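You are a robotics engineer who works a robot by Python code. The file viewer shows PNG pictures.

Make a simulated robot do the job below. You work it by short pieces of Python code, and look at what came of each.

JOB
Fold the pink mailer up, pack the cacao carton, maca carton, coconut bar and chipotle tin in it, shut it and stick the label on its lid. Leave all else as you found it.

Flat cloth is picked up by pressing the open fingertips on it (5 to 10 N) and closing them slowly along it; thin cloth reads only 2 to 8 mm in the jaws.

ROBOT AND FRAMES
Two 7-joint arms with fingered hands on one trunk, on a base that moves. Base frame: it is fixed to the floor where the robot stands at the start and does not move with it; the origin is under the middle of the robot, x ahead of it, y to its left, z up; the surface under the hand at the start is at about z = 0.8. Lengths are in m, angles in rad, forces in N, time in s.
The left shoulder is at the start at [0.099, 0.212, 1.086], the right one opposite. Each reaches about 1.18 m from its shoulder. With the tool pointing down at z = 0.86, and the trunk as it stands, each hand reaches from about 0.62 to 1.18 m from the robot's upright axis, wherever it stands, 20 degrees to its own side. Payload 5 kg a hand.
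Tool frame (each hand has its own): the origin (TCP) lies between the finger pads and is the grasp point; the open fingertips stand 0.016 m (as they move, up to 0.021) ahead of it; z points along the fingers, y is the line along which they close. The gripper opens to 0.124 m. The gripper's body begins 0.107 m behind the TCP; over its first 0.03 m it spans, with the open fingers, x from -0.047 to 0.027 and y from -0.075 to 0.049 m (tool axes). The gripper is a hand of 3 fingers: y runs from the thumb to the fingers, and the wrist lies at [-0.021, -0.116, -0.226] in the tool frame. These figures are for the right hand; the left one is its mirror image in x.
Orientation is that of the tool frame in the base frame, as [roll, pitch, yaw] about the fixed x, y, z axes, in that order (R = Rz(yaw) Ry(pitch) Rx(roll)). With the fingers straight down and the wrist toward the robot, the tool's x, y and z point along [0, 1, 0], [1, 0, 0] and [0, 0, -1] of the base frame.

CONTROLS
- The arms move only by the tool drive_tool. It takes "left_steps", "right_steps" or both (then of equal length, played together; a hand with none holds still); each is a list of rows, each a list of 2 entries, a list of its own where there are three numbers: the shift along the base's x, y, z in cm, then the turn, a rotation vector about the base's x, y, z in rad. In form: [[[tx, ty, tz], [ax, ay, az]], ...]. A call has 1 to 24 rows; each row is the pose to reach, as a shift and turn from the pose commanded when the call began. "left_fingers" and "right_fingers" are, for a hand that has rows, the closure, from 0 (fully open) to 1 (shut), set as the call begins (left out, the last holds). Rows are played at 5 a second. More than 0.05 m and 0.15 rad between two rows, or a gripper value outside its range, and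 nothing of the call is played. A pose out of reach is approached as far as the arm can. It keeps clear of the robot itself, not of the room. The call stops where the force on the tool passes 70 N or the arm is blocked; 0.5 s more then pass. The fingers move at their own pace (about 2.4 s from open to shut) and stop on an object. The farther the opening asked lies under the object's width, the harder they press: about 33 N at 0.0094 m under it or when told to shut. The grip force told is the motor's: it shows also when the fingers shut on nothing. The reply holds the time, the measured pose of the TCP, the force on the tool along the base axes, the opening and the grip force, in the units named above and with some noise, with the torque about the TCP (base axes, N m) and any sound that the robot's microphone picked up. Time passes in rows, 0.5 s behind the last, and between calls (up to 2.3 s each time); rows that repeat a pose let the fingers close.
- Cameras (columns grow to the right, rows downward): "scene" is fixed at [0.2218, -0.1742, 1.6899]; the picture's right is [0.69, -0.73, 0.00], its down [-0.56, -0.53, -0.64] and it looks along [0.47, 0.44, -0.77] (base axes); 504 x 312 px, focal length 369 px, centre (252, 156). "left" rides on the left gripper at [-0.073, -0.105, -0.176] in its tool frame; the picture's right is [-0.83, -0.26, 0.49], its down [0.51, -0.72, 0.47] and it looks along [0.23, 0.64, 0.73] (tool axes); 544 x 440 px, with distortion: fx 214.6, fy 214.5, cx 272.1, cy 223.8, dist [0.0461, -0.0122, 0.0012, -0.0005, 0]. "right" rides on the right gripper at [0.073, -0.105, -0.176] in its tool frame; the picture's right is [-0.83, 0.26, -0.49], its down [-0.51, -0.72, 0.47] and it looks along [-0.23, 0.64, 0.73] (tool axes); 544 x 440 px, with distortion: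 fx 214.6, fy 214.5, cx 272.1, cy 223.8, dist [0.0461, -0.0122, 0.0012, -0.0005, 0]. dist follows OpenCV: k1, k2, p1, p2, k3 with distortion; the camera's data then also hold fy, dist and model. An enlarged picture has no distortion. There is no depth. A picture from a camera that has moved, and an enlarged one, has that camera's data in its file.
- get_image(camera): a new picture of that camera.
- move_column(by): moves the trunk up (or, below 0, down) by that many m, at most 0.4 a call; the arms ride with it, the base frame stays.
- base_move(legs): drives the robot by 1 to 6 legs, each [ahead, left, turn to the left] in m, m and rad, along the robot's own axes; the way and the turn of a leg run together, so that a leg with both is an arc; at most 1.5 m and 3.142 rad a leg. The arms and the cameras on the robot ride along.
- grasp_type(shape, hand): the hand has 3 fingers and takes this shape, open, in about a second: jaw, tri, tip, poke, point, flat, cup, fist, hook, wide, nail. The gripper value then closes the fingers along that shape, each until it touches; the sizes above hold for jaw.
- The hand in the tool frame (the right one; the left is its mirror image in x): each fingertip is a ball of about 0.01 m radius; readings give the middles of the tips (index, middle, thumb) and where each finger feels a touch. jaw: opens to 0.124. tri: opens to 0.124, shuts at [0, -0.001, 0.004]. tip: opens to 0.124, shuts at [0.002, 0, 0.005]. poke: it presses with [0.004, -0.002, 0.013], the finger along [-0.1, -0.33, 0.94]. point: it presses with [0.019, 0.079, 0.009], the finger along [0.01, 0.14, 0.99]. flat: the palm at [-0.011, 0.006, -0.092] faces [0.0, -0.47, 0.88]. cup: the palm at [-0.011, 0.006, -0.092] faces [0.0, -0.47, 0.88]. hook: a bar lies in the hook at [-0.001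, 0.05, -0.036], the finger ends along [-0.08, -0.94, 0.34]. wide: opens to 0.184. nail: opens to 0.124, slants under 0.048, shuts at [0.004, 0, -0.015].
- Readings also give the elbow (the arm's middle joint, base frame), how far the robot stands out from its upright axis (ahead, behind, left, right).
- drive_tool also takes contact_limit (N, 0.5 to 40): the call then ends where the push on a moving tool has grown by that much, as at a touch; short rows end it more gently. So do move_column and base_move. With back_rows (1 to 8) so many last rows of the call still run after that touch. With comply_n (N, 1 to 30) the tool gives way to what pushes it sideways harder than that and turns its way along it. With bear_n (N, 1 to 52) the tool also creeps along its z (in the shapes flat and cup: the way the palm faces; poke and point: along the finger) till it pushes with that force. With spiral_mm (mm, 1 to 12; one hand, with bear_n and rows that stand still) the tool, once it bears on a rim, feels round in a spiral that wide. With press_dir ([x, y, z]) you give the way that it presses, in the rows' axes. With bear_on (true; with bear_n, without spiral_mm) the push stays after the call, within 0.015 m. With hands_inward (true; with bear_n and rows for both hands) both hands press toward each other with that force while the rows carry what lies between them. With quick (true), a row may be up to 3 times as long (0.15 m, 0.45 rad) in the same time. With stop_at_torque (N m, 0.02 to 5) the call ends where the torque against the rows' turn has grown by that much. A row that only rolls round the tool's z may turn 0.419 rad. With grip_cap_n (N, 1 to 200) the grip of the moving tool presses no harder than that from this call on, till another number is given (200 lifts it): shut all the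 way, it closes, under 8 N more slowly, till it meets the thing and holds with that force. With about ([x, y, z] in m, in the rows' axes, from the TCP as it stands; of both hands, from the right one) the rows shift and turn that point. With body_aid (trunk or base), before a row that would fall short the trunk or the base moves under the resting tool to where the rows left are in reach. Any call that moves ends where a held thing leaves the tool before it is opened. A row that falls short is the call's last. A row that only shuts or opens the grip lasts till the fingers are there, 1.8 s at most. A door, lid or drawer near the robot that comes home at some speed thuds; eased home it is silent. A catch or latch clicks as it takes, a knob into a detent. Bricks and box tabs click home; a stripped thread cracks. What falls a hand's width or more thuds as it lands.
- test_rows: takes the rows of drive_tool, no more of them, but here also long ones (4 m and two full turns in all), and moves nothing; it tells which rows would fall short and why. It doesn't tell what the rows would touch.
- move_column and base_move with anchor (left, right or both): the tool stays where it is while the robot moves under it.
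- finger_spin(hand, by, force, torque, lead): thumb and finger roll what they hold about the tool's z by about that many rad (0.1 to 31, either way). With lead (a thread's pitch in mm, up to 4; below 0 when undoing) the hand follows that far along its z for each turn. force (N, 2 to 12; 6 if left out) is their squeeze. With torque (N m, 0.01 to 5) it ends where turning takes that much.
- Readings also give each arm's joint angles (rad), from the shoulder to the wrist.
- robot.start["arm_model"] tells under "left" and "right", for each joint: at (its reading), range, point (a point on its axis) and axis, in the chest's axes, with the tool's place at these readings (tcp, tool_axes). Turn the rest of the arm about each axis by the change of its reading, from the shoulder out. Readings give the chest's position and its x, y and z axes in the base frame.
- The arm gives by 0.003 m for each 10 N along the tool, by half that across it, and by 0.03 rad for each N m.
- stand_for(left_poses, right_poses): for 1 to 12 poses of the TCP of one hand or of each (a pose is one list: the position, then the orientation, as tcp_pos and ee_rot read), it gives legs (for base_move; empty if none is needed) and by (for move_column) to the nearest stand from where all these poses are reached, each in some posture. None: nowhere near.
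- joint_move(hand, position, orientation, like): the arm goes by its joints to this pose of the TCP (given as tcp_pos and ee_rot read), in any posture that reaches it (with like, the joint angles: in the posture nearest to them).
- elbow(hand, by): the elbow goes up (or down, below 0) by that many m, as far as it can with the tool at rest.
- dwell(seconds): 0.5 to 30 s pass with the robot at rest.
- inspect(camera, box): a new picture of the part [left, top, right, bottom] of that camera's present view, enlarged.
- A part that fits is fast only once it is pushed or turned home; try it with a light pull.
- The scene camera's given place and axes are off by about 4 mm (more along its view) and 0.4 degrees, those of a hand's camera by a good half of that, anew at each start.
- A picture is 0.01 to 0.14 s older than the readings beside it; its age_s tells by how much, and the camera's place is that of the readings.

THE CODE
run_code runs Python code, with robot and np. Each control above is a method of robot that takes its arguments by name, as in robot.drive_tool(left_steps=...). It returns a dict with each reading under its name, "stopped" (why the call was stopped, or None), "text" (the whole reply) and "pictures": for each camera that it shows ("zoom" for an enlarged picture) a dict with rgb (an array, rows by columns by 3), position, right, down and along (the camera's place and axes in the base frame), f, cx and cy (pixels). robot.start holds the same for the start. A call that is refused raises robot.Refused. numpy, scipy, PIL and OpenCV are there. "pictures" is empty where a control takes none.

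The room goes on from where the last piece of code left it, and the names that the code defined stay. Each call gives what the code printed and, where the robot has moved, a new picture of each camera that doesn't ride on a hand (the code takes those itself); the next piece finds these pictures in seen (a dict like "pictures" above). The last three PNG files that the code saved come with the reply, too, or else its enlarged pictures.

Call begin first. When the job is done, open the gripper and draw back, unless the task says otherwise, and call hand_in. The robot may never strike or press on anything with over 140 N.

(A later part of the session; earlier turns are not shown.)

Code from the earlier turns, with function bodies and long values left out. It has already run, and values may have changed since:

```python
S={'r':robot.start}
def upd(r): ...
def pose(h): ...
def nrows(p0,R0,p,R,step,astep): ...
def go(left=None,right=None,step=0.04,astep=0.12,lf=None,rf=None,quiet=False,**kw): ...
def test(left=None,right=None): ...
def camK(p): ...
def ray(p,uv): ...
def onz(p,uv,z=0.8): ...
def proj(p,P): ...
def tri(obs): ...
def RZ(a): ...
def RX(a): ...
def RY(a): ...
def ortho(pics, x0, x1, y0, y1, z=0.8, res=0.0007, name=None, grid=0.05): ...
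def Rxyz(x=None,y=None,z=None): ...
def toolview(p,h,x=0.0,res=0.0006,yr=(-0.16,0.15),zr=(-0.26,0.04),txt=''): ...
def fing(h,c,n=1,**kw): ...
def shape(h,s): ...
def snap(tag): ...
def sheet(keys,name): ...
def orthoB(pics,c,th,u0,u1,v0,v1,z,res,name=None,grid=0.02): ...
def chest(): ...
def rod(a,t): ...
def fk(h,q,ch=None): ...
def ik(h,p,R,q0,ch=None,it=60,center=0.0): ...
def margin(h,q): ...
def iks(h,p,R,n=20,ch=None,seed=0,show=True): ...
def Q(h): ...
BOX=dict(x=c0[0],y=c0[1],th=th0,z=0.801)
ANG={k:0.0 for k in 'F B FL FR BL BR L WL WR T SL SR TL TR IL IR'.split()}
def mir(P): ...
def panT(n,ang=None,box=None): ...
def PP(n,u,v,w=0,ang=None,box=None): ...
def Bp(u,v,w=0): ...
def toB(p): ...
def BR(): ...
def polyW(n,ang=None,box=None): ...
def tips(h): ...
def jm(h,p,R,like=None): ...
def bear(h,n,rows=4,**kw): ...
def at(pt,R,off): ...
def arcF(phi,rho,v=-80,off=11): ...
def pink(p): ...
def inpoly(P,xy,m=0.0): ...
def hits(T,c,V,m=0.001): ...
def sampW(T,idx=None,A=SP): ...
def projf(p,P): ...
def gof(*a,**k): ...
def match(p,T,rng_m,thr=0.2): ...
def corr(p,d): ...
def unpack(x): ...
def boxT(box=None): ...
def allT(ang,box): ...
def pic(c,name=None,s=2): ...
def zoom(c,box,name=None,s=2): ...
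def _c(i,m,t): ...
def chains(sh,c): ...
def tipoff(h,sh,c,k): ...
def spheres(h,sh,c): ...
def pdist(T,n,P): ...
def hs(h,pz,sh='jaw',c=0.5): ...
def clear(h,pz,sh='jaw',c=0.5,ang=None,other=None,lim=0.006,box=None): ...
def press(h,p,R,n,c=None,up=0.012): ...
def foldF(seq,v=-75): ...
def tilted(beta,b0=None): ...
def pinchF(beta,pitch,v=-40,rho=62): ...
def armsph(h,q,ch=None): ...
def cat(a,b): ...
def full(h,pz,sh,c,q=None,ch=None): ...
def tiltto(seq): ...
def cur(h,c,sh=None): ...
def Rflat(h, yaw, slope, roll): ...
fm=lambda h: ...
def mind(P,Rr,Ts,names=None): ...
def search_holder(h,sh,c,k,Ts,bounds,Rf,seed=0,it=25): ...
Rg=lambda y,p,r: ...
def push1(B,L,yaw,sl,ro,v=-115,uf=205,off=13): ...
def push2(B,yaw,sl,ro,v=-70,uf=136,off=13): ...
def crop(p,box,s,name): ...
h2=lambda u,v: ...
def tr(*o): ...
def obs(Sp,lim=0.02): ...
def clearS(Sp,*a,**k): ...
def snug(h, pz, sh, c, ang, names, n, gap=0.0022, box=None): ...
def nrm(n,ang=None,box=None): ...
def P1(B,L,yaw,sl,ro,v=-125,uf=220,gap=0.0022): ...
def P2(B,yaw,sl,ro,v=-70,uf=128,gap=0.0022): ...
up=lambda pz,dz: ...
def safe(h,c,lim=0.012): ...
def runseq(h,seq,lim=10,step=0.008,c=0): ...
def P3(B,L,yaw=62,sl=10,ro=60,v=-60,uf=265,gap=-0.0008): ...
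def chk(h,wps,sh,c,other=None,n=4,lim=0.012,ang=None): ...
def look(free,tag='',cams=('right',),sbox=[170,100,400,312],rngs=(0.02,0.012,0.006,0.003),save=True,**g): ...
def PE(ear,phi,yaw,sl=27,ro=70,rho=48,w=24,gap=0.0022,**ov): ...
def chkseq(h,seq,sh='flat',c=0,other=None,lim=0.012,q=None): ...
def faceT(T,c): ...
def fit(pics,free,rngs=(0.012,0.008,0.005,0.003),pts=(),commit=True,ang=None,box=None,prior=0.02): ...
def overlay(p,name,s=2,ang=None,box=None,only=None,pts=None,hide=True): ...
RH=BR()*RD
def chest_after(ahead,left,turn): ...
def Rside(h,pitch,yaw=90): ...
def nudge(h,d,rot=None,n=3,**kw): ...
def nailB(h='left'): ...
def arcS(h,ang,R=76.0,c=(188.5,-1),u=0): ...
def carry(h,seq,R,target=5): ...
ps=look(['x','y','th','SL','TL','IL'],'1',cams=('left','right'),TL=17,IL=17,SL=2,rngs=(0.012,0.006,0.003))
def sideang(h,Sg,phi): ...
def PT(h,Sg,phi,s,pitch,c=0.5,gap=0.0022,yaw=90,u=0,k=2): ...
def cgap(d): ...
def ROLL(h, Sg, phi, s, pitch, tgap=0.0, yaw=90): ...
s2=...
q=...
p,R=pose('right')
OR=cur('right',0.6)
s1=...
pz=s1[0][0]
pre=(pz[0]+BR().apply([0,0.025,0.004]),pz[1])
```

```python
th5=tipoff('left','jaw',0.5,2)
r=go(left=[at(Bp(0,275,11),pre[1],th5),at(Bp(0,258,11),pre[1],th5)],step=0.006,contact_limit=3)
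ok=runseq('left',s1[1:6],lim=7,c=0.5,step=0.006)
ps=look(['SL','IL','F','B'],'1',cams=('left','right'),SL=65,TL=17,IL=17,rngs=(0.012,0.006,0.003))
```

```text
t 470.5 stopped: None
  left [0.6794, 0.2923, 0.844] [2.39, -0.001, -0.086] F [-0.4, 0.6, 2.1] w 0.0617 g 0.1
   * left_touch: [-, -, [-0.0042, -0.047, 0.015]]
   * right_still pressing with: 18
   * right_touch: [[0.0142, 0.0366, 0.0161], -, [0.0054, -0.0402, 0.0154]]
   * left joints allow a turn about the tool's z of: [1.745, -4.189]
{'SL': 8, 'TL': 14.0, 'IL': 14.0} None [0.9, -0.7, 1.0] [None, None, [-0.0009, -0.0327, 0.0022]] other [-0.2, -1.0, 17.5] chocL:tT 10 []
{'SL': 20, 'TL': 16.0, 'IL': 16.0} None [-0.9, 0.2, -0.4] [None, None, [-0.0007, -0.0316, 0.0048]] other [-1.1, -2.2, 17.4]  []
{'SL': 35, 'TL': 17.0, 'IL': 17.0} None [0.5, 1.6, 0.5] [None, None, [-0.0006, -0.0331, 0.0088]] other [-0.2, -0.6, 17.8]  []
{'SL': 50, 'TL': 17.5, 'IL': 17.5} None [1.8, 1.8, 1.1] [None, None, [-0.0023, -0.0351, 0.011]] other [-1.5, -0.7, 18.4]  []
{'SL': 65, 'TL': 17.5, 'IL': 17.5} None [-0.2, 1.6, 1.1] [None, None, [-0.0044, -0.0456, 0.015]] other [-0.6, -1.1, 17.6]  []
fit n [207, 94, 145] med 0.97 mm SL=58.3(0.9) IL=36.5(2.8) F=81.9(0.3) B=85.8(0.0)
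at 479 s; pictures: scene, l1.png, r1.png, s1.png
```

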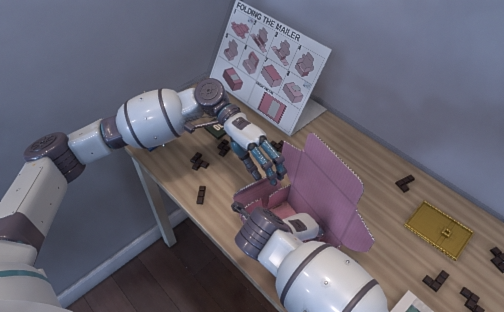

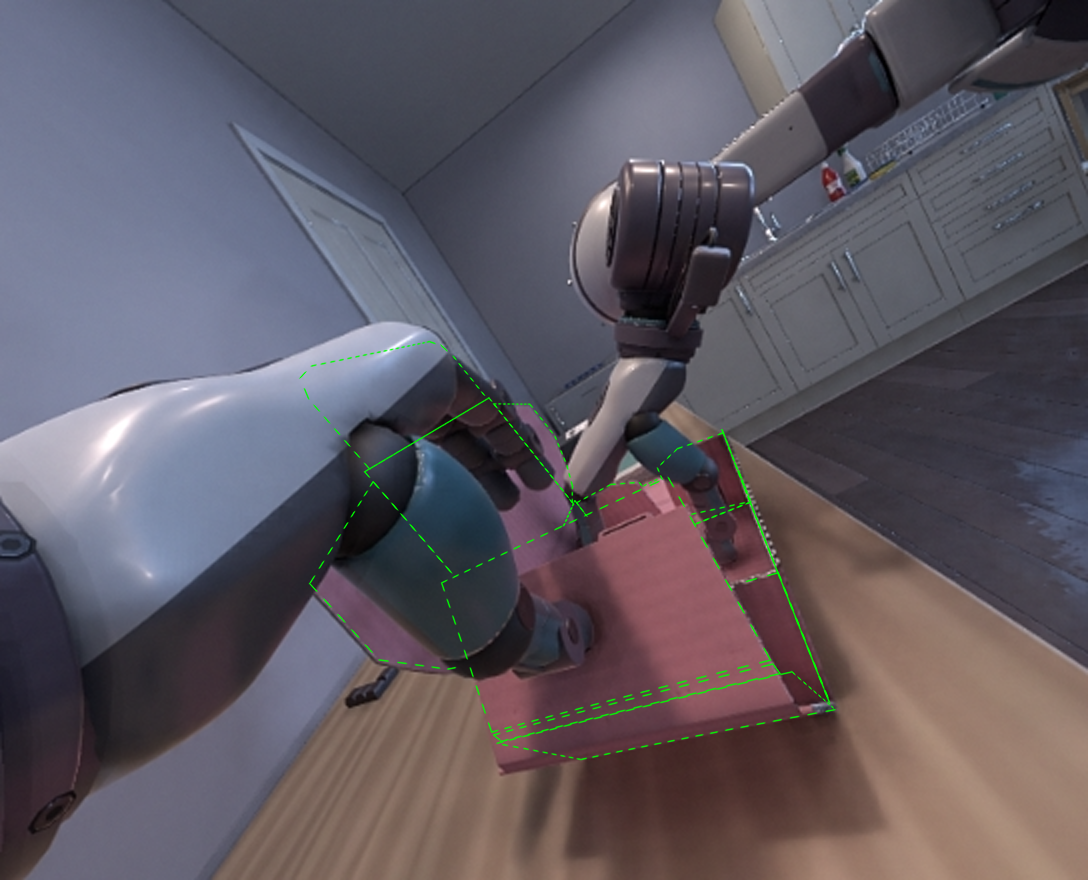

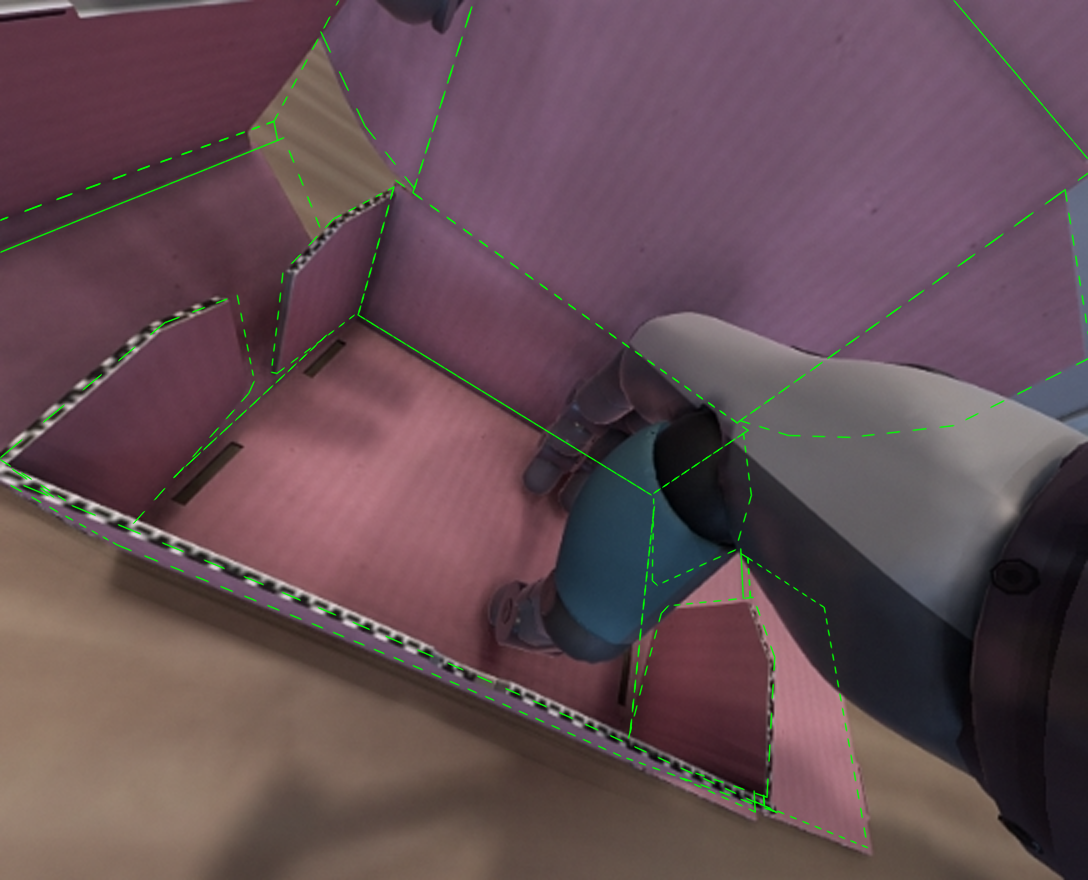

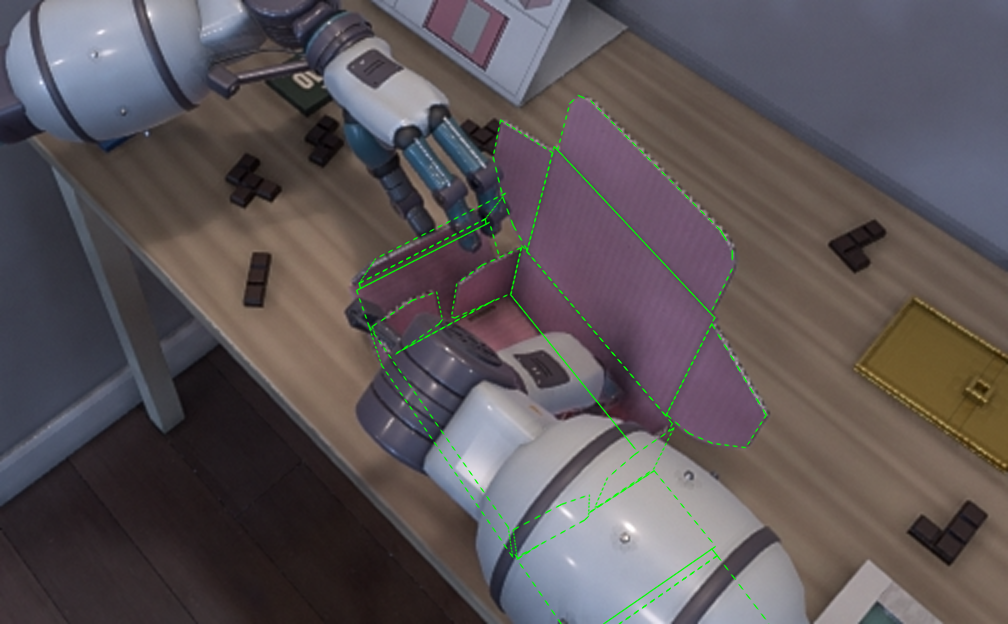

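```python
ANG.update(SL=52,TL=31,IL=31)
fit([],['SL','TL','IL'],rngs=(),prior=0.3,pts=[(ps[0],'IL',(-66,267.5),(686,506)),(ps[0],'SL',(-72.5,185.5),(793,703)),(ps[1],'IL',(68.5,192),(248,131))])
s1=[PT('left',*x,yaw=82) for x in ((56,56,32,40),(62,50,22,40),(70,45,14,40),(80,44,12,40),(88,44,12,40))]
chkseq('left',s1,'jaw',0.5,OR)
ok=runseq('left',s1,lim=8,c=0.5,step=0.005)
ANG.update(SL=86,TL=22,IL=22)
pl=pic('left');pr=pic('right');overlay(pl,'l.png');overlay(pr,'r.png')
```

```text
fit n [] med 3.46 mm SL=50.3(0.3) TL=23.6(2.5) IL=30.0(2.6)
{'SL': 56, 'TL': 28.0, 'IL': 28.0} IL:tT 2 | hands iT-palm 86  #  m0.39
{'SL': 62, 'TL': 25.0, 'IL': 25.0} IL:tT 2 | hands iT-palm 82  #  m0.39
{'SL': 70, 'TL': 22.5, 'IL': 22.5} TL:tT 8 | IL:tT 2 | hands iT-palm 73  #  m0.40
{'SL': 80, 'TL': 22.0, 'IL': 22.0} TL:tT 7 | IL:tT 2 | hands iT-palm 58  #  m0.41
{'SL': 88, 'TL': 22.0, 'IL': 22.0} TL:tT 7 | IL:tT 2 | hands iT-palm 44  #  m0.42
{'SL': 56, 'TL': 28.0, 'IL': 28.0} None [-0.3, 2.0, 1.6] [None, None, [-0.0026, -0.0444, 0.0141]] other [-0.7, -0.2, 17.9]  []
{'SL': 62, 'TL': 25.0, 'IL': 25.0} None [0.4, 2.3, 3.1] [None, None, [-0.0053, -0.0478, 0.0161]] other [-0.2, -1.0, 18.1]  []
{'SL': 70, 'TL': 22.5, 'IL': 22.5} None [1.5, 1.4, 2.5] [None, None, [-0.0056, -0.0479, 0.0158]] other [-0.8, 0.4, 16.6]  []
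{'SL': 80, 'TL': 22.0, 'IL': 22.0} None [0.7, 1.5, 0.8] [None, None, [-0.0049, -0.0474, 0.0164]] other [-0.7, -1.1, 17.2]  []
{'SL': 88, 'TL': 22.0, 'IL': 22.0} None [0.2, 0.9, 0.7] [None, None, [-0.0052, -0.0483, 0.0169]] other [-0.6, -0.3, 18.7]  []
at 484 s; pictures: scene, l.png, r.png
```

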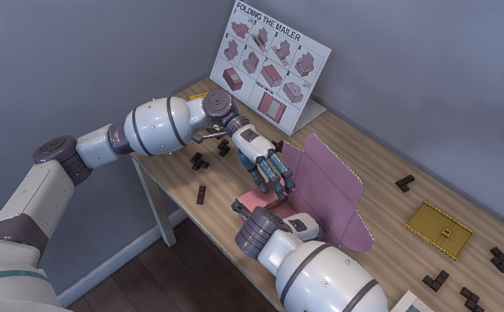

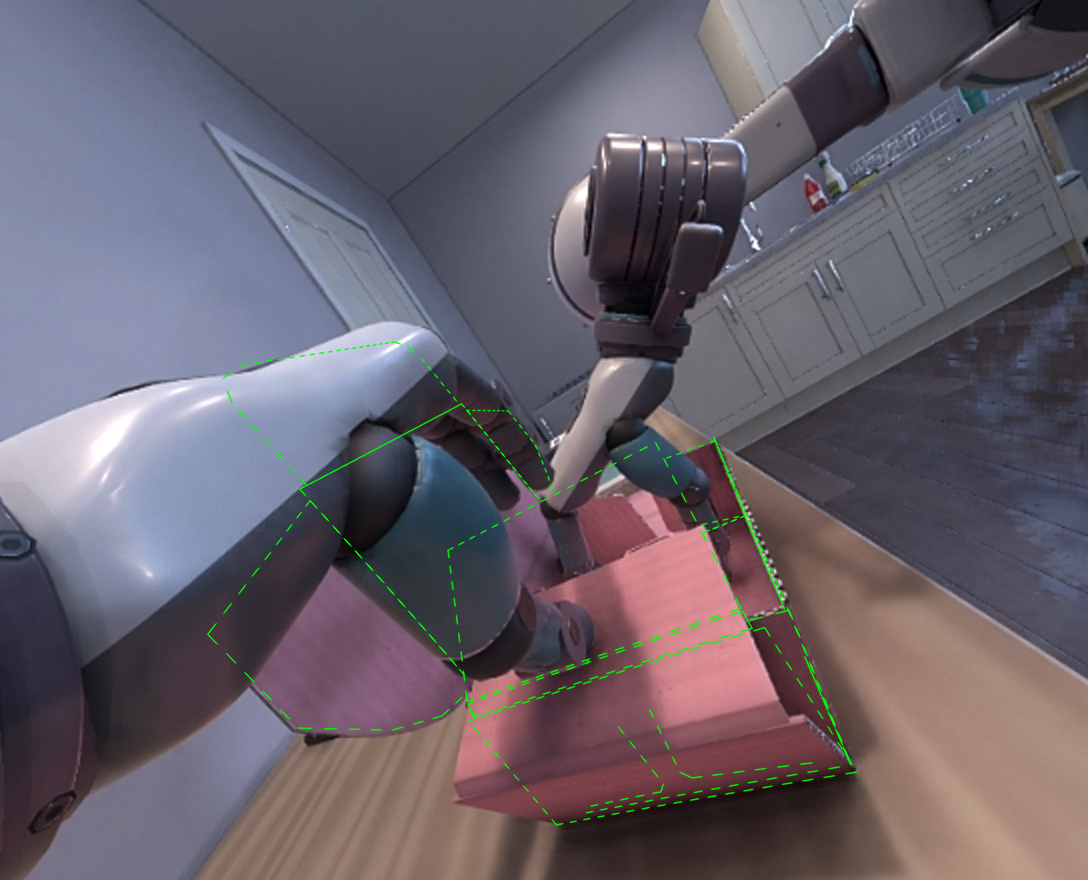

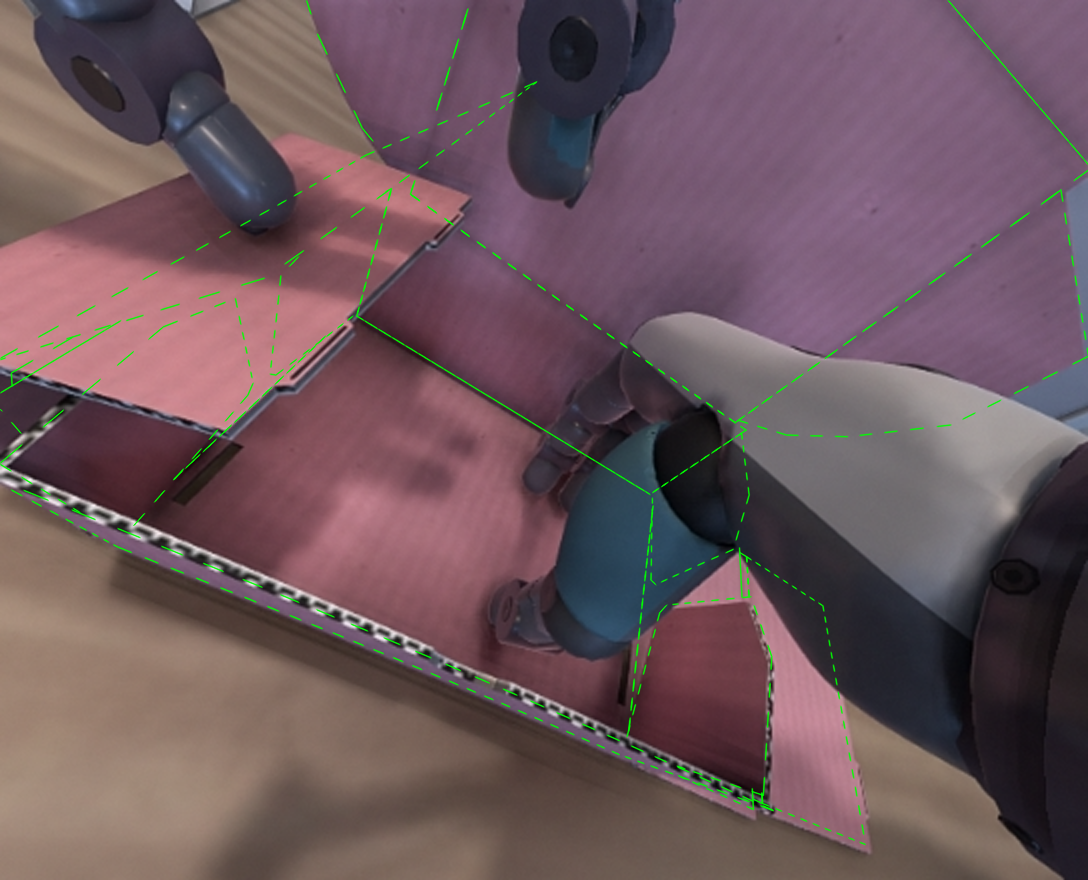

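```python
ANG.update(SL=65,TL=45,IL=45)
fit([],['SL','TL','IL'],rngs=(),prior=0.3,pts=[(pl,'IL',(-66,267.5),(701,526)),(pl,'SL',(-72.5,185.5),(806,716)),(pr,'IL',(-66,267.5),(217,431)),(pr,'IL',(66,267.5),(464,198))])
p,R=pose('left')
go(left=[(p+BR().apply([0,0.04,0.005]),R),(p+BR().apply([0,0.09,-0.005]),R),(p+BR().apply([0,0.17,-0.01]),R)],step=0.012,quiet=True)
ps=look(['SL','TL','IL','F','B'],'1',cams=('left','right'),SL=42,TL=25,IL=25,rngs=(0.015,0.008,0.004,0.003))
```

```text
fit n [] med 1.25 mm SL=61.9(0.3) TL=41.7(3.0) IL=60.0(3.0)
fit n [218, 85, 159] med 1.03 mm SL=34.7(0.8) TL=-5.7(11.8) IL=67.7(11.1) F=82.0(0.2) B=85.8(0.0)
at 487 s; pictures: scene, l1.png, r1.png, s1.png
```

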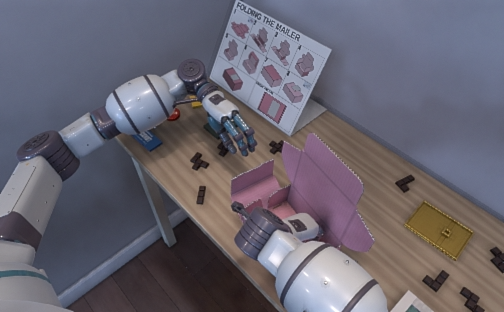

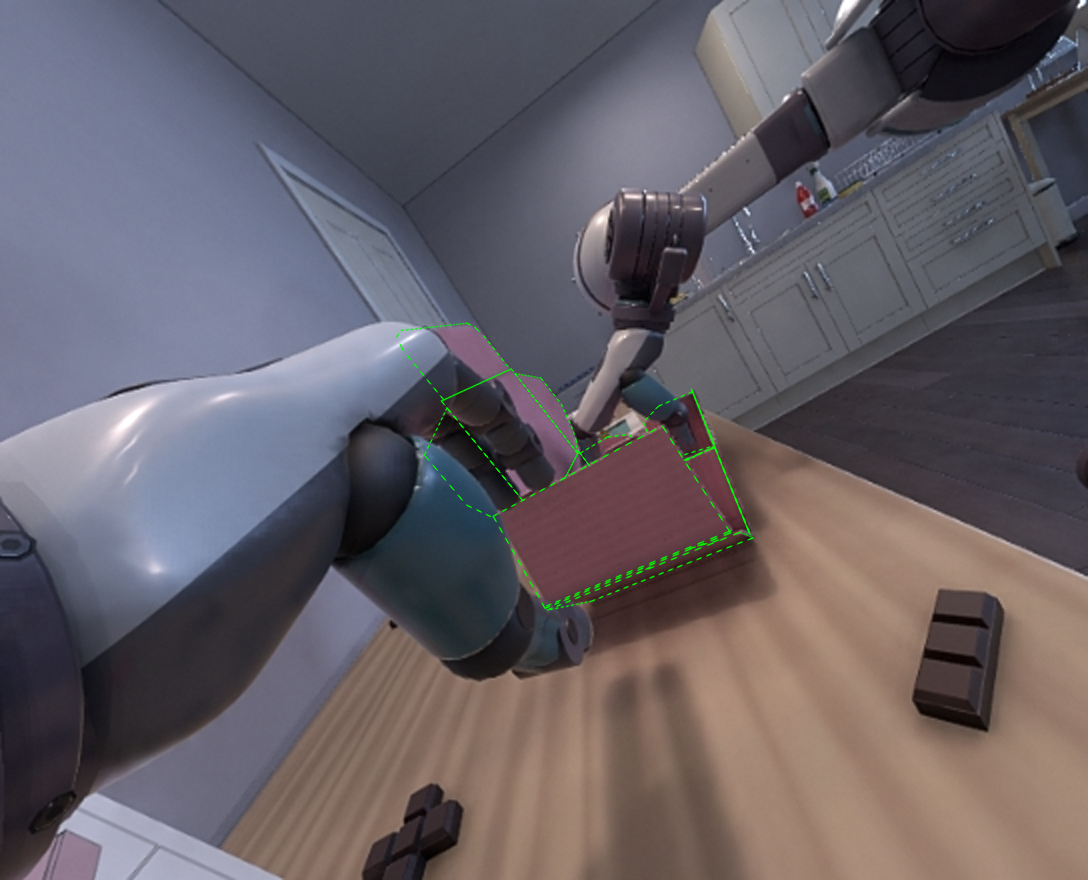

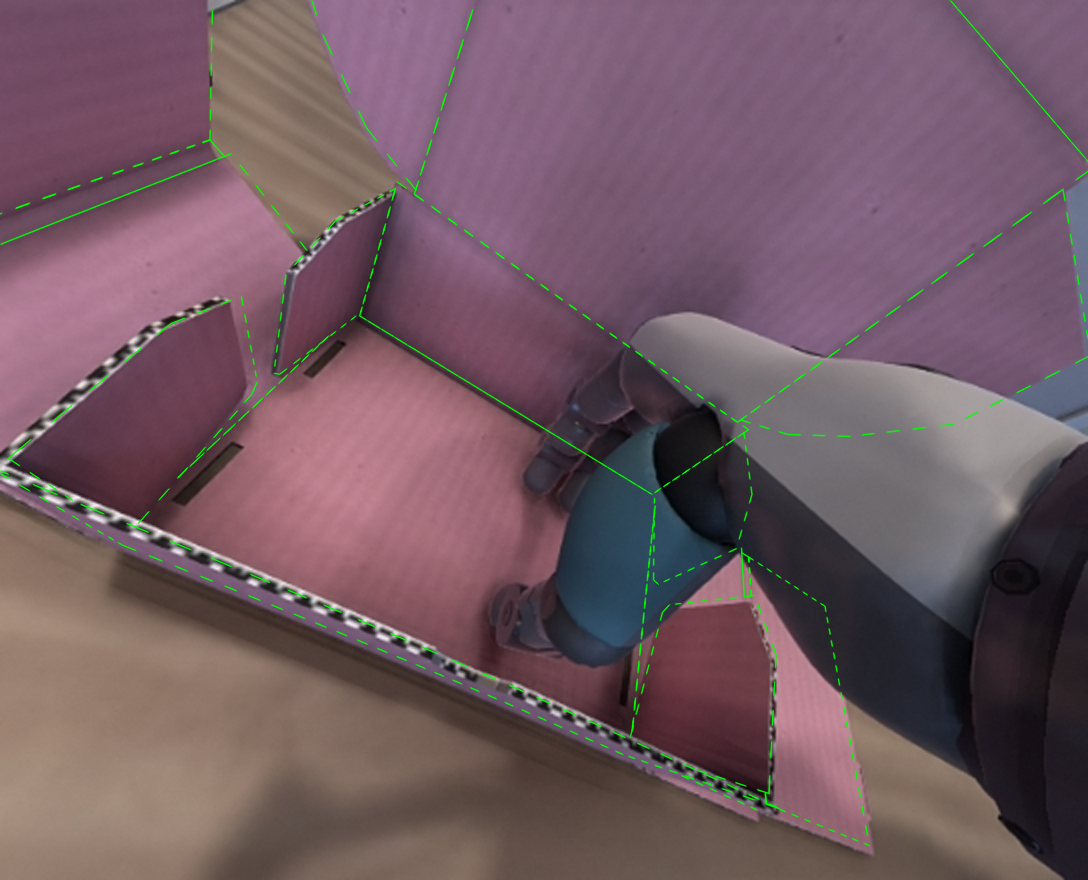

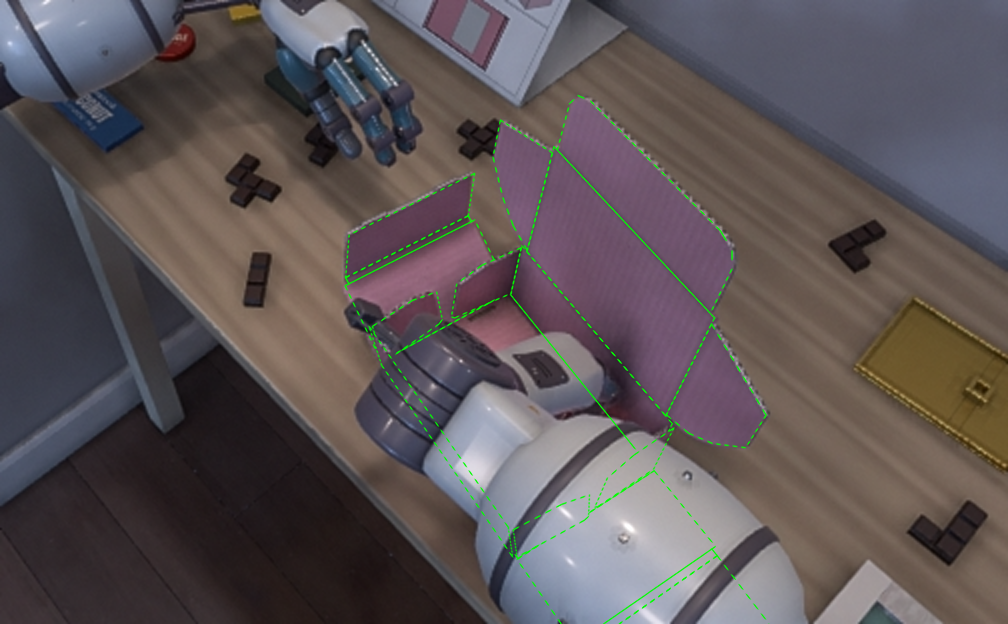

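```python
ANG.update(SL=35,TL=30,IL=30)
def ftip(h,c): return (tipoff(h,'jaw',c,0)+tipoff(h,'jaw',c,1))/2
CS=np.linspace(0,1,101); DS=np.array([np.linalg.norm((ftip('right',c)-tipoff('right','jaw',c,2))[1:]) for c in CS])
def TWO(h,Sg,phi,rho,s,yaw=88,ot=13,of=13,u=0):
    a,n=sideang(h,Sg,phi); sv=1 if h=='left' else -1
    t=toB(PP('S'+n,0,sv*(108+rho),-ot,ang=a)); f=toB(PP('I'+n,0,sv*(192+s),-of,ang=a))
    d=f-t; c=float(np.interp(-np.hypot(d[1],d[2])/1000,-DS,CS)); dv=ftip(h,c)-tipoff(h,'jaw',c,2)
    pitch=np.degrees(np.arctan2(d[2],-sv*d[1])+np.arctan2(dv[2],dv[1])); R=Rside(h,pitch,yaw)
    mid=(ftip(h,c)+tipoff(h,'jaw',c,2))/2; m=(f+t)/2
    return at(Bp(u,m[1],m[2]),R,mid),a,c,pitch
def chk2(h,seq,other):
    q=Q(h)
    for pz,a,c,pt in seq:
        n='L' if h=='left' else 'R'
        q,e=ik(h,*pz,q,center=0.05); Sp,q=full(h,pz,'jaw',c,q); print(a['S'+n],a['I'+n]*2,'c %.2f pitch %.0f'%(c,pt),np.round(toB(pz[0])),clearS(Sp,a,other,lim=0.005),'m%.2f'%margin(h,q))
two=[TWO('left',*x) for x in ((62,100,56,50,84),(72,104,56,50,85),(82,108,55,50,86),(89,114,54,50,87),(90,128,52,50),(90,142,48,50),(90,155,42,52),(90,168,34,53),(90,179,28,53))]
chk2('left',two,OR)
pz0,a,c0_,pt=two[0]
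f0=pz0[0]+pz0[1].apply(ftip('left',c0_)); print(toB(f0)); fr=PP('IL',0,192+48,-16); print(toB(fr))
start=(pz0[0]+(fr-f0)+BR().apply([0,0.012,0]),pz0[1])
test(left=[start,pz0]+[x[0] for x in two[1:]])
print(clearS(full('left',start,'jaw',c0_)[0],lim=0.02))
```

```text
62 100.0 c 0.55 pitch 52 [ -2. 125.  76.] SL:tT 2 | IL:iT 2 | hands iT-palm 98  # chocL:fa -8 m0.37
72 104.0 c 0.56 pitch 40 [ -2. 110.  76.] SL:tT 2 | IL:mT 2 | hands iT-palm 81  #  m0.60
82 108.0 c 0.57 pitch 28 [-2. 97. 73.] SL:tT 2 | IL:mT 2 | hands m1-palm 60  #  m0.61
89 114.0 c 0.58 pitch 17 [-2. 88. 68.] FL:tT 5 | SL:tT 2 | IL:mT 2 | hands m0-palm 40  #  m0.58
90 128.0 c 0.62 pitch 8 [-2. 88. 60.] FL:tT 4 | SL:tT 2 | IL:mT 2 | hands m0-palm 35  #  m0.54
90 142.0 c 0.67 pitch 2 [-2. 90. 52.] FL:tT 4 | SL:tT 2 | IL:mT 2 | hands m0-palm 39  #  m0.53
90 155.0 c 0.73 pitch -4 [-2. 93. 44.] FL:tT 4 | SL:tT 2 | IL:mT 2 | hands m0-palm 40  #  m0.53
90 168.0 c 0.80 pitch -5 [-2. 98. 36.] FL:tT 3 | BL:tT 5 | SL:tT 2 | IL:mT 2 | hands m0-palm 44  #  m0.55
90 179.0 c 0.88 pitch -3 [ -2. 103.  30.] FL:tT 3 | BL:tT 4 | SL:tT 2 | IL:mT 2 | hands m0-palm 52  #  m0.58
[  4.1944  98.8424 102.1231]
[ -0.     185.9869  99.555 ]
every row is in reach
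left fingertips at the last pose, as now bent (base frame): [[0.623, 0.135, 0.825], [0.645, 0.129, 0.825], [0.649, 0.213, 0.831]]
IL:iT 16  # chocL:tT 13
at 487 s; pictures: scene
```

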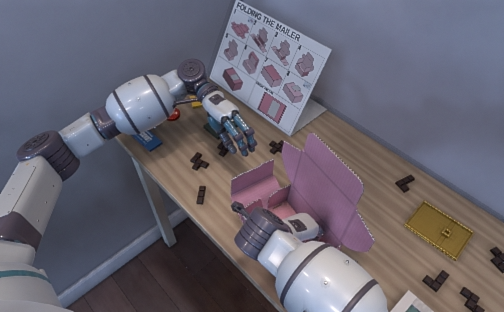

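```python
r=upd(robot.elbow(hand='left',by=0.06)); print(r['left_elbow'])
go(left=(start[0]+BR().apply([0,0.02,0.01]),start[1]),lf=c0_,step=0.015,quiet=True); print(S['r']['left_elbow'],clearS(cur('left',c0_),lim=0.02),obs(cur('left',c0_),0.04))
go(left=start,step=0.01,quiet=True,contact_limit=3)
def run2(h,seq,lim=12):
    for pz,a,c,pt in seq:
        n='L' if h=='left' else 'R'; o='left' if h=='right' else 'right'
        r=go(**{h:pz,('lf' if h=='left' else 'rf'):c},step=0.006,astep=0.05,quiet=True)
        print(a['S'+n],a['I'+n]*2,r['stopped'],BR().inv().apply(r[h+'_wrist_force']).round(1),'w',r[h+'_grip_width'],'g',r[h+'_grasp_force'],r.get(h+'_touch'),'other',r[o+'_wrist_force'],obs(cur(h,c)),[l for l in r['text'].split('\n') if any(k in l for k in ('reach','sound','heard','click'))])
        if r['stopped'] or np.linalg.norm(r[h+'_wrist_force'])>lim: return False
    return True
mid=((start[0]+pz0[0])/2+[0,0,0.004],pz0[1])
go(left=mid,step=0.006)
ok=run2('left',two[:4])
ANG.update(SL=89,TL=57,IL=57)
pl=pic('left');pr=pic('right');overlay(pl,'l.png');overlay(pr,'r.png')
```

```text
[0.303, 0.6502, 1.0108]
[0.2973, 0.6335, 0.9441]   #  chocL:tT 22
t 493.6 stopped: None
  left [0.6562, 0.2409, 0.88] [2.227, -0.001, -0.161] F [-0.6, 0.9, 1.5] w 0.056 g 0.2
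   * left_touch: [[-0.0138, 0.0396, 0.0166], -, -]
   * right_still pressing with: 18
   * right_touch: [[0.0149, 0.036, 0.0164], -, [0.0052, -0.0418, 0.0162]]
   * left joints allow a turn about the tool's z of: [1.745, -4.189]
62 100.0 None [-0.7  1.6  1.7] w 0.0561 g 0.2 [None, [0.009, 0.036, 0.0159], None] other [-1.6, -0.2, 18.3] chocL:fa -3 []
72 104.0 None [0.1 0.3 1.2] w 0.0549 g 0.1 [None, [0.0163, 0.0336, 0.0157], None] other [-1.0, -1.0, 17.2]  []
82 108.0 None [ 0.2 -0.3  2. ] w 0.0544 g 0.0 [None, [0.0214, 0.0343, 0.0162], None] other [-2.3, -0.5, 19.1]  []
89 114.0 None [ 0.5 -1.5  1.5] w 0.0522 g 0.1 [None, [0.0211, 0.0327, 0.0161], None] other [-1.2, -1.6, 17.0]  []
at 500 s; pictures: scene, l.png, r.png
```

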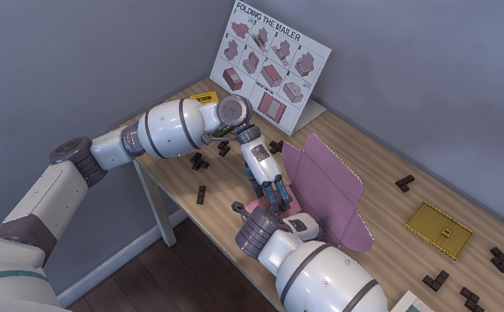

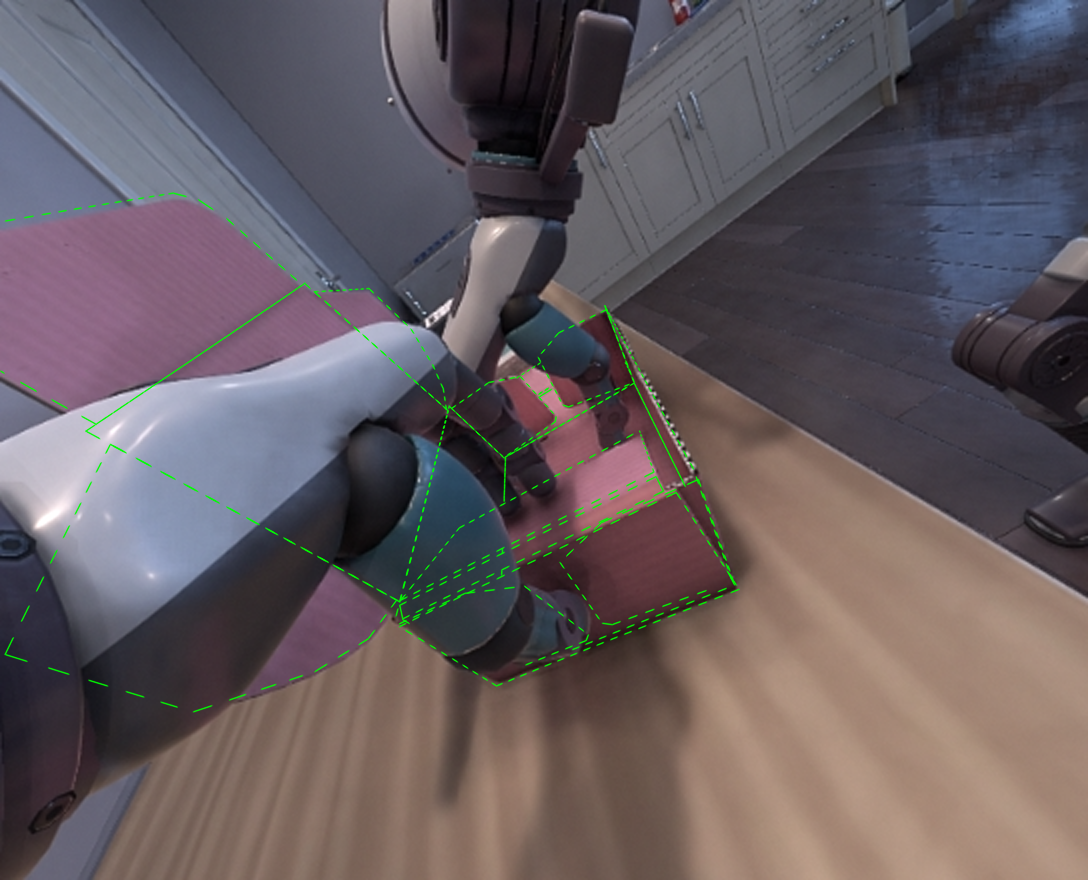

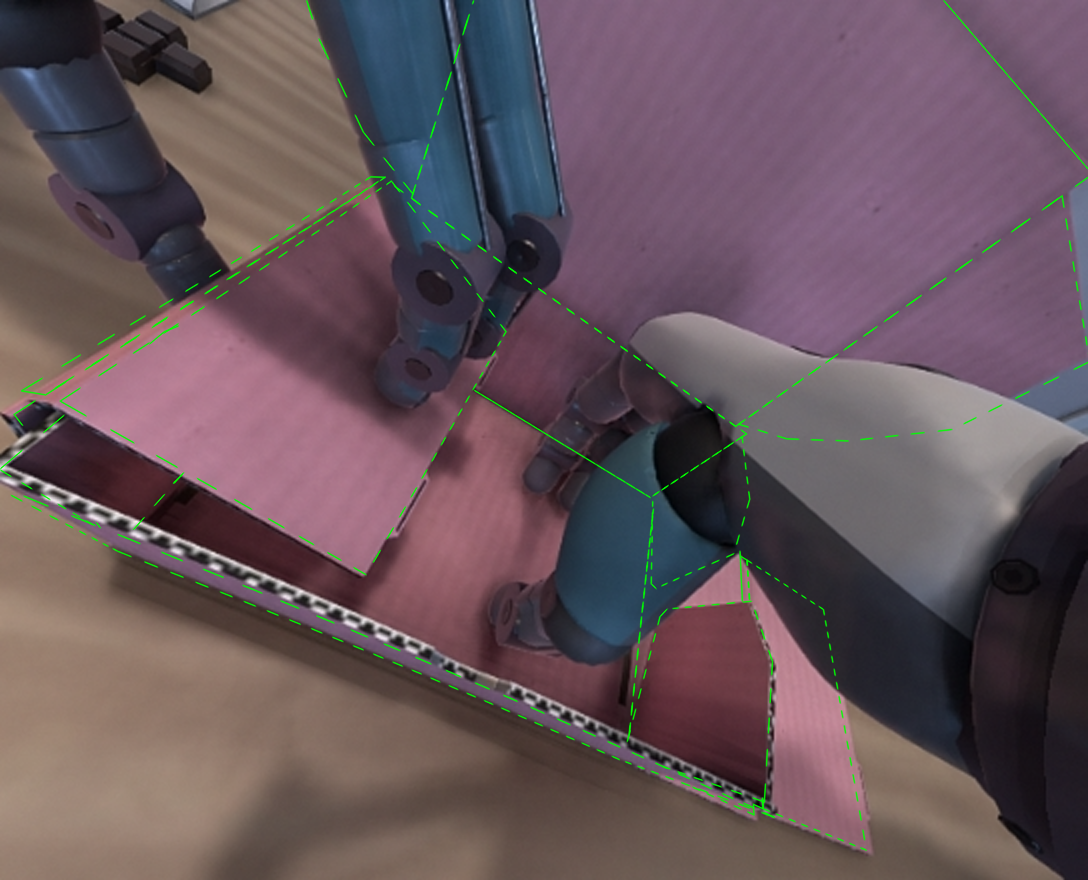

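```python
ok=run2('left',two[4:8])
ANG.update(SL=90,TL=84,IL=84)
pl=pic('left');pr=pic('right');overlay(pl,'l.png');overlay(pr,'r.png'); print(S['r']['text'][-600:])
```

```text
90 128.0 None [-1.2  0.5  2.4] w 0.0438 g 1.9 [[-0.008, 0.0244, 0.0094], [0.0208, 0.0303, 0.0154], [-0.0009, -0.0203, 0.0053]] other [-0.6, -0.8, 18.2]  []
90 142.0 None [0.3 1.8 2.6] w 0.0373 g 2.8 [[-0.0076, 0.0198, 0.0087], [0.0202, 0.0244, 0.014], [0.0005, -0.0182, 0.003]] other [-1.2, -0.5, 19.4]  []
90 155.0 None [-0.3  1.5  2.2] w 0.0318 g 2.7 [[-0.0071, 0.016, 0.0083], [0.0158, 0.0169, 0.0093], [-0.0009, -0.015, 0.0014]] other [-0.8, -1.5, 17.2]  []
90 168.0 None [1.  9.2 6.7] w 0.0226 g 12.4 [[-0.0079, 0.0052, 0.0027], None, [0.0001, -0.0059, 0.0]] other [-2.3, -2.2, 18.1]  []
right_fingertips: [[0.0087, 0.0339, 0.0051], [-0.015, 0.0357, 0.0047], [0.0, -0.0347, 0.0045]]
right_touch: [[0.013, 0.0358, 0.0155], -, [0.0055, -0.0393, 0.0158]]
right_joint angles: [2.19, 0.438, -1.663, 2.053, 0.887, -1.62, 1.78]
right_elbow: [0.4174, -0.3883, 1.08]
left joints allow a turn about the tool's z of: [2.443, -1.571]
trunk travel left (down, up): [-0.278, 0.286]
robot x, y, heading: [-0.0828, 0.0533, -0.115]
stands out: [0.789, 0.298, 0.655, 0.455]
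chest position: [0.0003, 0.0464, 1.0995]
chest axes: [[0.804, -0.0948, -0.587], [0.1169, 0.9931, -0.0003], [0.583, -0.0683, 0.8096]]
at 505 s; pictures: scene, l.png, r.png
```

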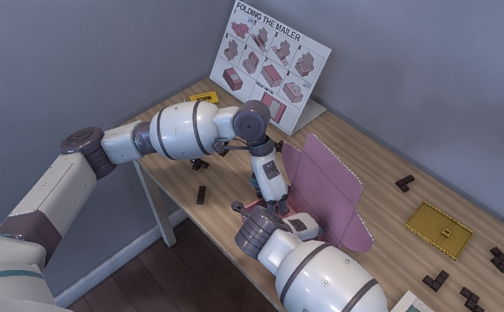

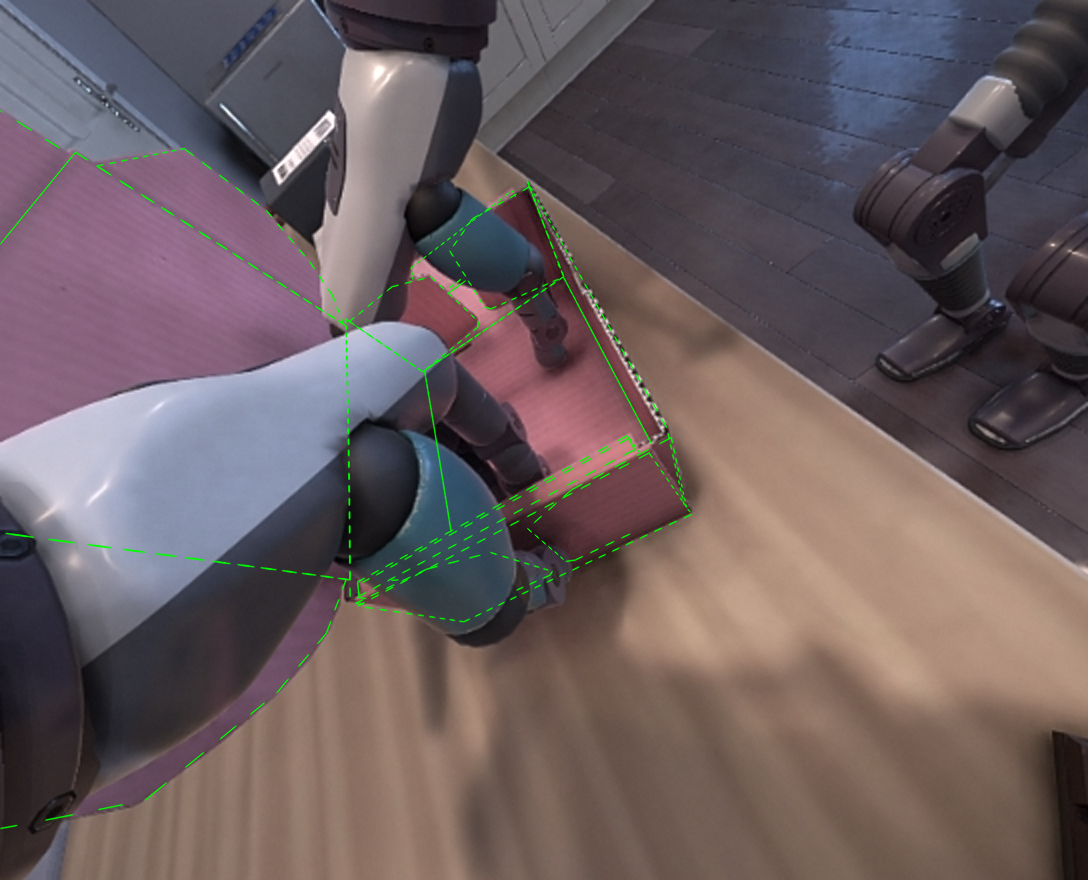

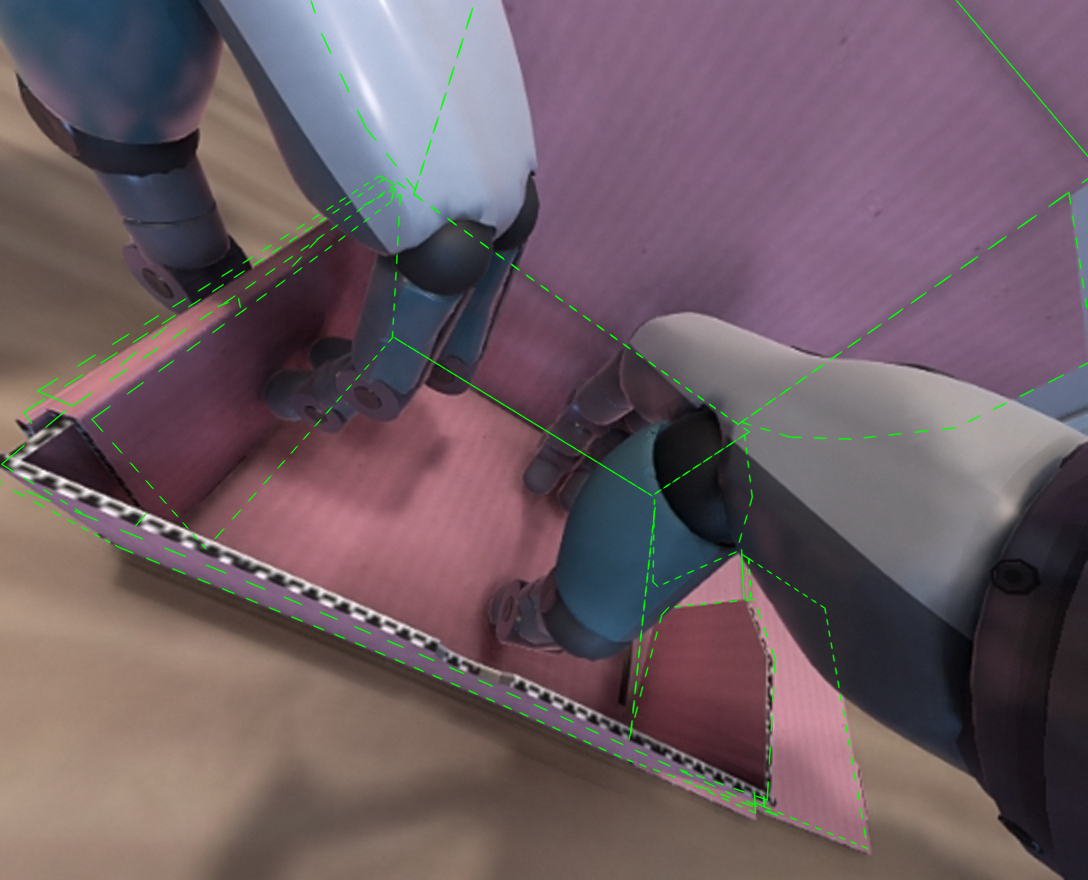

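```python
print(S['r']['text']); print([toB(t) for t in tips('left')])
z=zoom('right',[20,150,220,290],'z.png')
```

```text
time_s: 504.6
left_tcp_pos: [0.6382, 0.1692, 0.839]
left_ee_rot: [-3.058, 0.0, -0.228]
left_wrist_force: [3.4, 8.6, 6.7]
left_wrist_torque: [0.04, -0.01, 0.06]
left_grip_width: 0.0226
left_grasp_force: 12.4
left_shape: jaw
left_fingertips: [[-0.0091, 0.0133, 0.0023], [0.0164, 0.0159, 0.0019], [0.0004, -0.0145, 0.001]]
left_touch: [[-0.0079, 0.0052, 0.0027], -, [0.0001, -0.0059, 0.0]]
left_joint angles: [1.721, 0.871, -0.948, 1.77, 1.749, -1.503, -0.862]
left_elbow: [0.3858, 0.5623, 0.9548]
right_tcp_pos: [0.6021, 0.0402, 0.8186]
right_ee_rot: [3.141, -0.004, 1.303]
right_wrist_force: [-2.3, -2.2, 18.1]
right_still pressing with: 18
right_wrist_torque: [0.16, 0.14, -0.03]
right_grip_width: 0.0494
right_grasp_force: 0.1
right_shape: jaw
right_fingertips: [[0.0087, 0.0339, 0.0051], [-0.015, 0.0357, 0.0047], [0.0, -0.0347, 0.0045]]
right_touch: [[0.013, 0.0358, 0.0155], -, [0.0055, -0.0393, 0.0158]]
right_joint angles: [2.19, 0.438, -1.663, 2.053, 0.887, -1.62, 1.78]
right_elbow: [0.4174, -0.3883, 1.08]
left joints allow a turn about the tool's z of: [2.443, -1.571]
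trunk travel left (down, up): [-0.278, 0.286]
robot x, y, heading: [-0.0828, 0.0533, -0.115]
stands out: [0.789, 0.298, 0.655, 0.455]
chest position: [0.0003, 0.0464, 1.0995]
chest axes: [[0.804, -0.0948, -0.587], [0.1169, 0.9931, -0.0003], [0.583, -0.0683, 0.8096]]
[array([-11.0094,  88.2802,  33.4304]), array([14.4409, 86.5779, 33.611 ]), array([ -2.5445, 116.0578,  37.029 ])]
at 505 s; pictures: z.png
```

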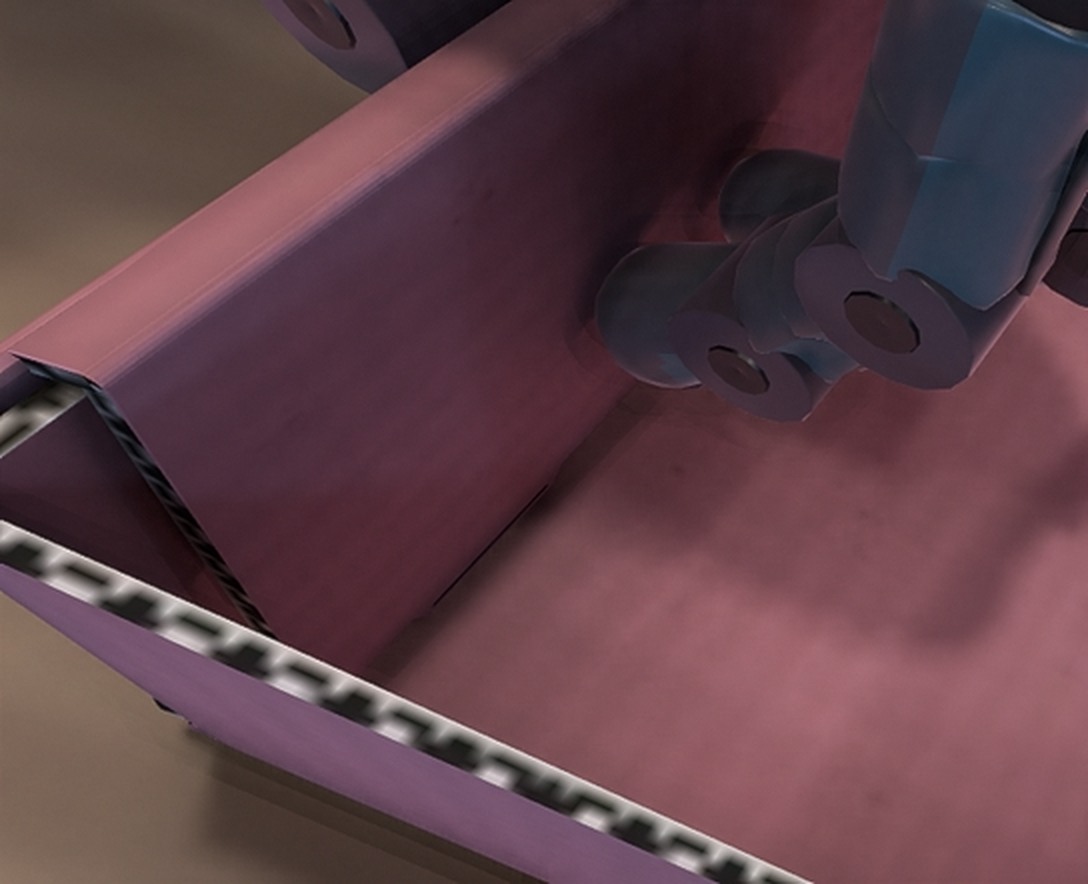

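```python
def extra(r): return [l for l in r['text'].split('\n') if not l.startswith(('time_s','left_tcp','left_ee','left_wrist','left_grip','left_grasp','left_shape','left_fingertips','left_joint','left_elbow','right_tcp','right_ee','right_wrist','right_grip','right_grasp','right_shape','right_fingertips','right_joint','right_elbow','trunk travel','robot x','stands out','chest ','left joints','right joints','left_touch','right_touch','right_still','left_still','left_mean','right_mean'))]
for i in range(3):
    r=nudge('left',BR().apply([0,0.0017,0.0005]),n=3,left_fingers=0.9)
    print(BR().inv().apply(r['left_wrist_force']).round(1),r['left_grip_width'],r['left_grasp_force'],[toB(t).round(1) for t in tips('left')],extra(r))
    if BR().inv().apply(r['left_wrist_force'])[1]<-6: break
z=zoom('right',[20,150,220,290],'z.png')
```

```text
[-0.2  7.6  7.1] 0.0157 17.6 [array([-9.1, 91.5, 32.4]), array([13.7, 90. , 33.2]), array([ -2.8, 115. ,  35.7])] []
[-0.   4.3  5.8] 0.0147 10.9 [array([-9.1, 89.4, 32.7]), array([14.9, 88.9, 32.5]), array([ -3., 115.,  34.])] []
[ 0.3 -0.5  1.3] 0.0123 3.4 [array([-9.1, 89. , 30.2]), array([14.3, 89.2, 30.5]), array([ -2.6, 118.3,  33.2])] []
at 508 s; pictures: scene, z.png
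```

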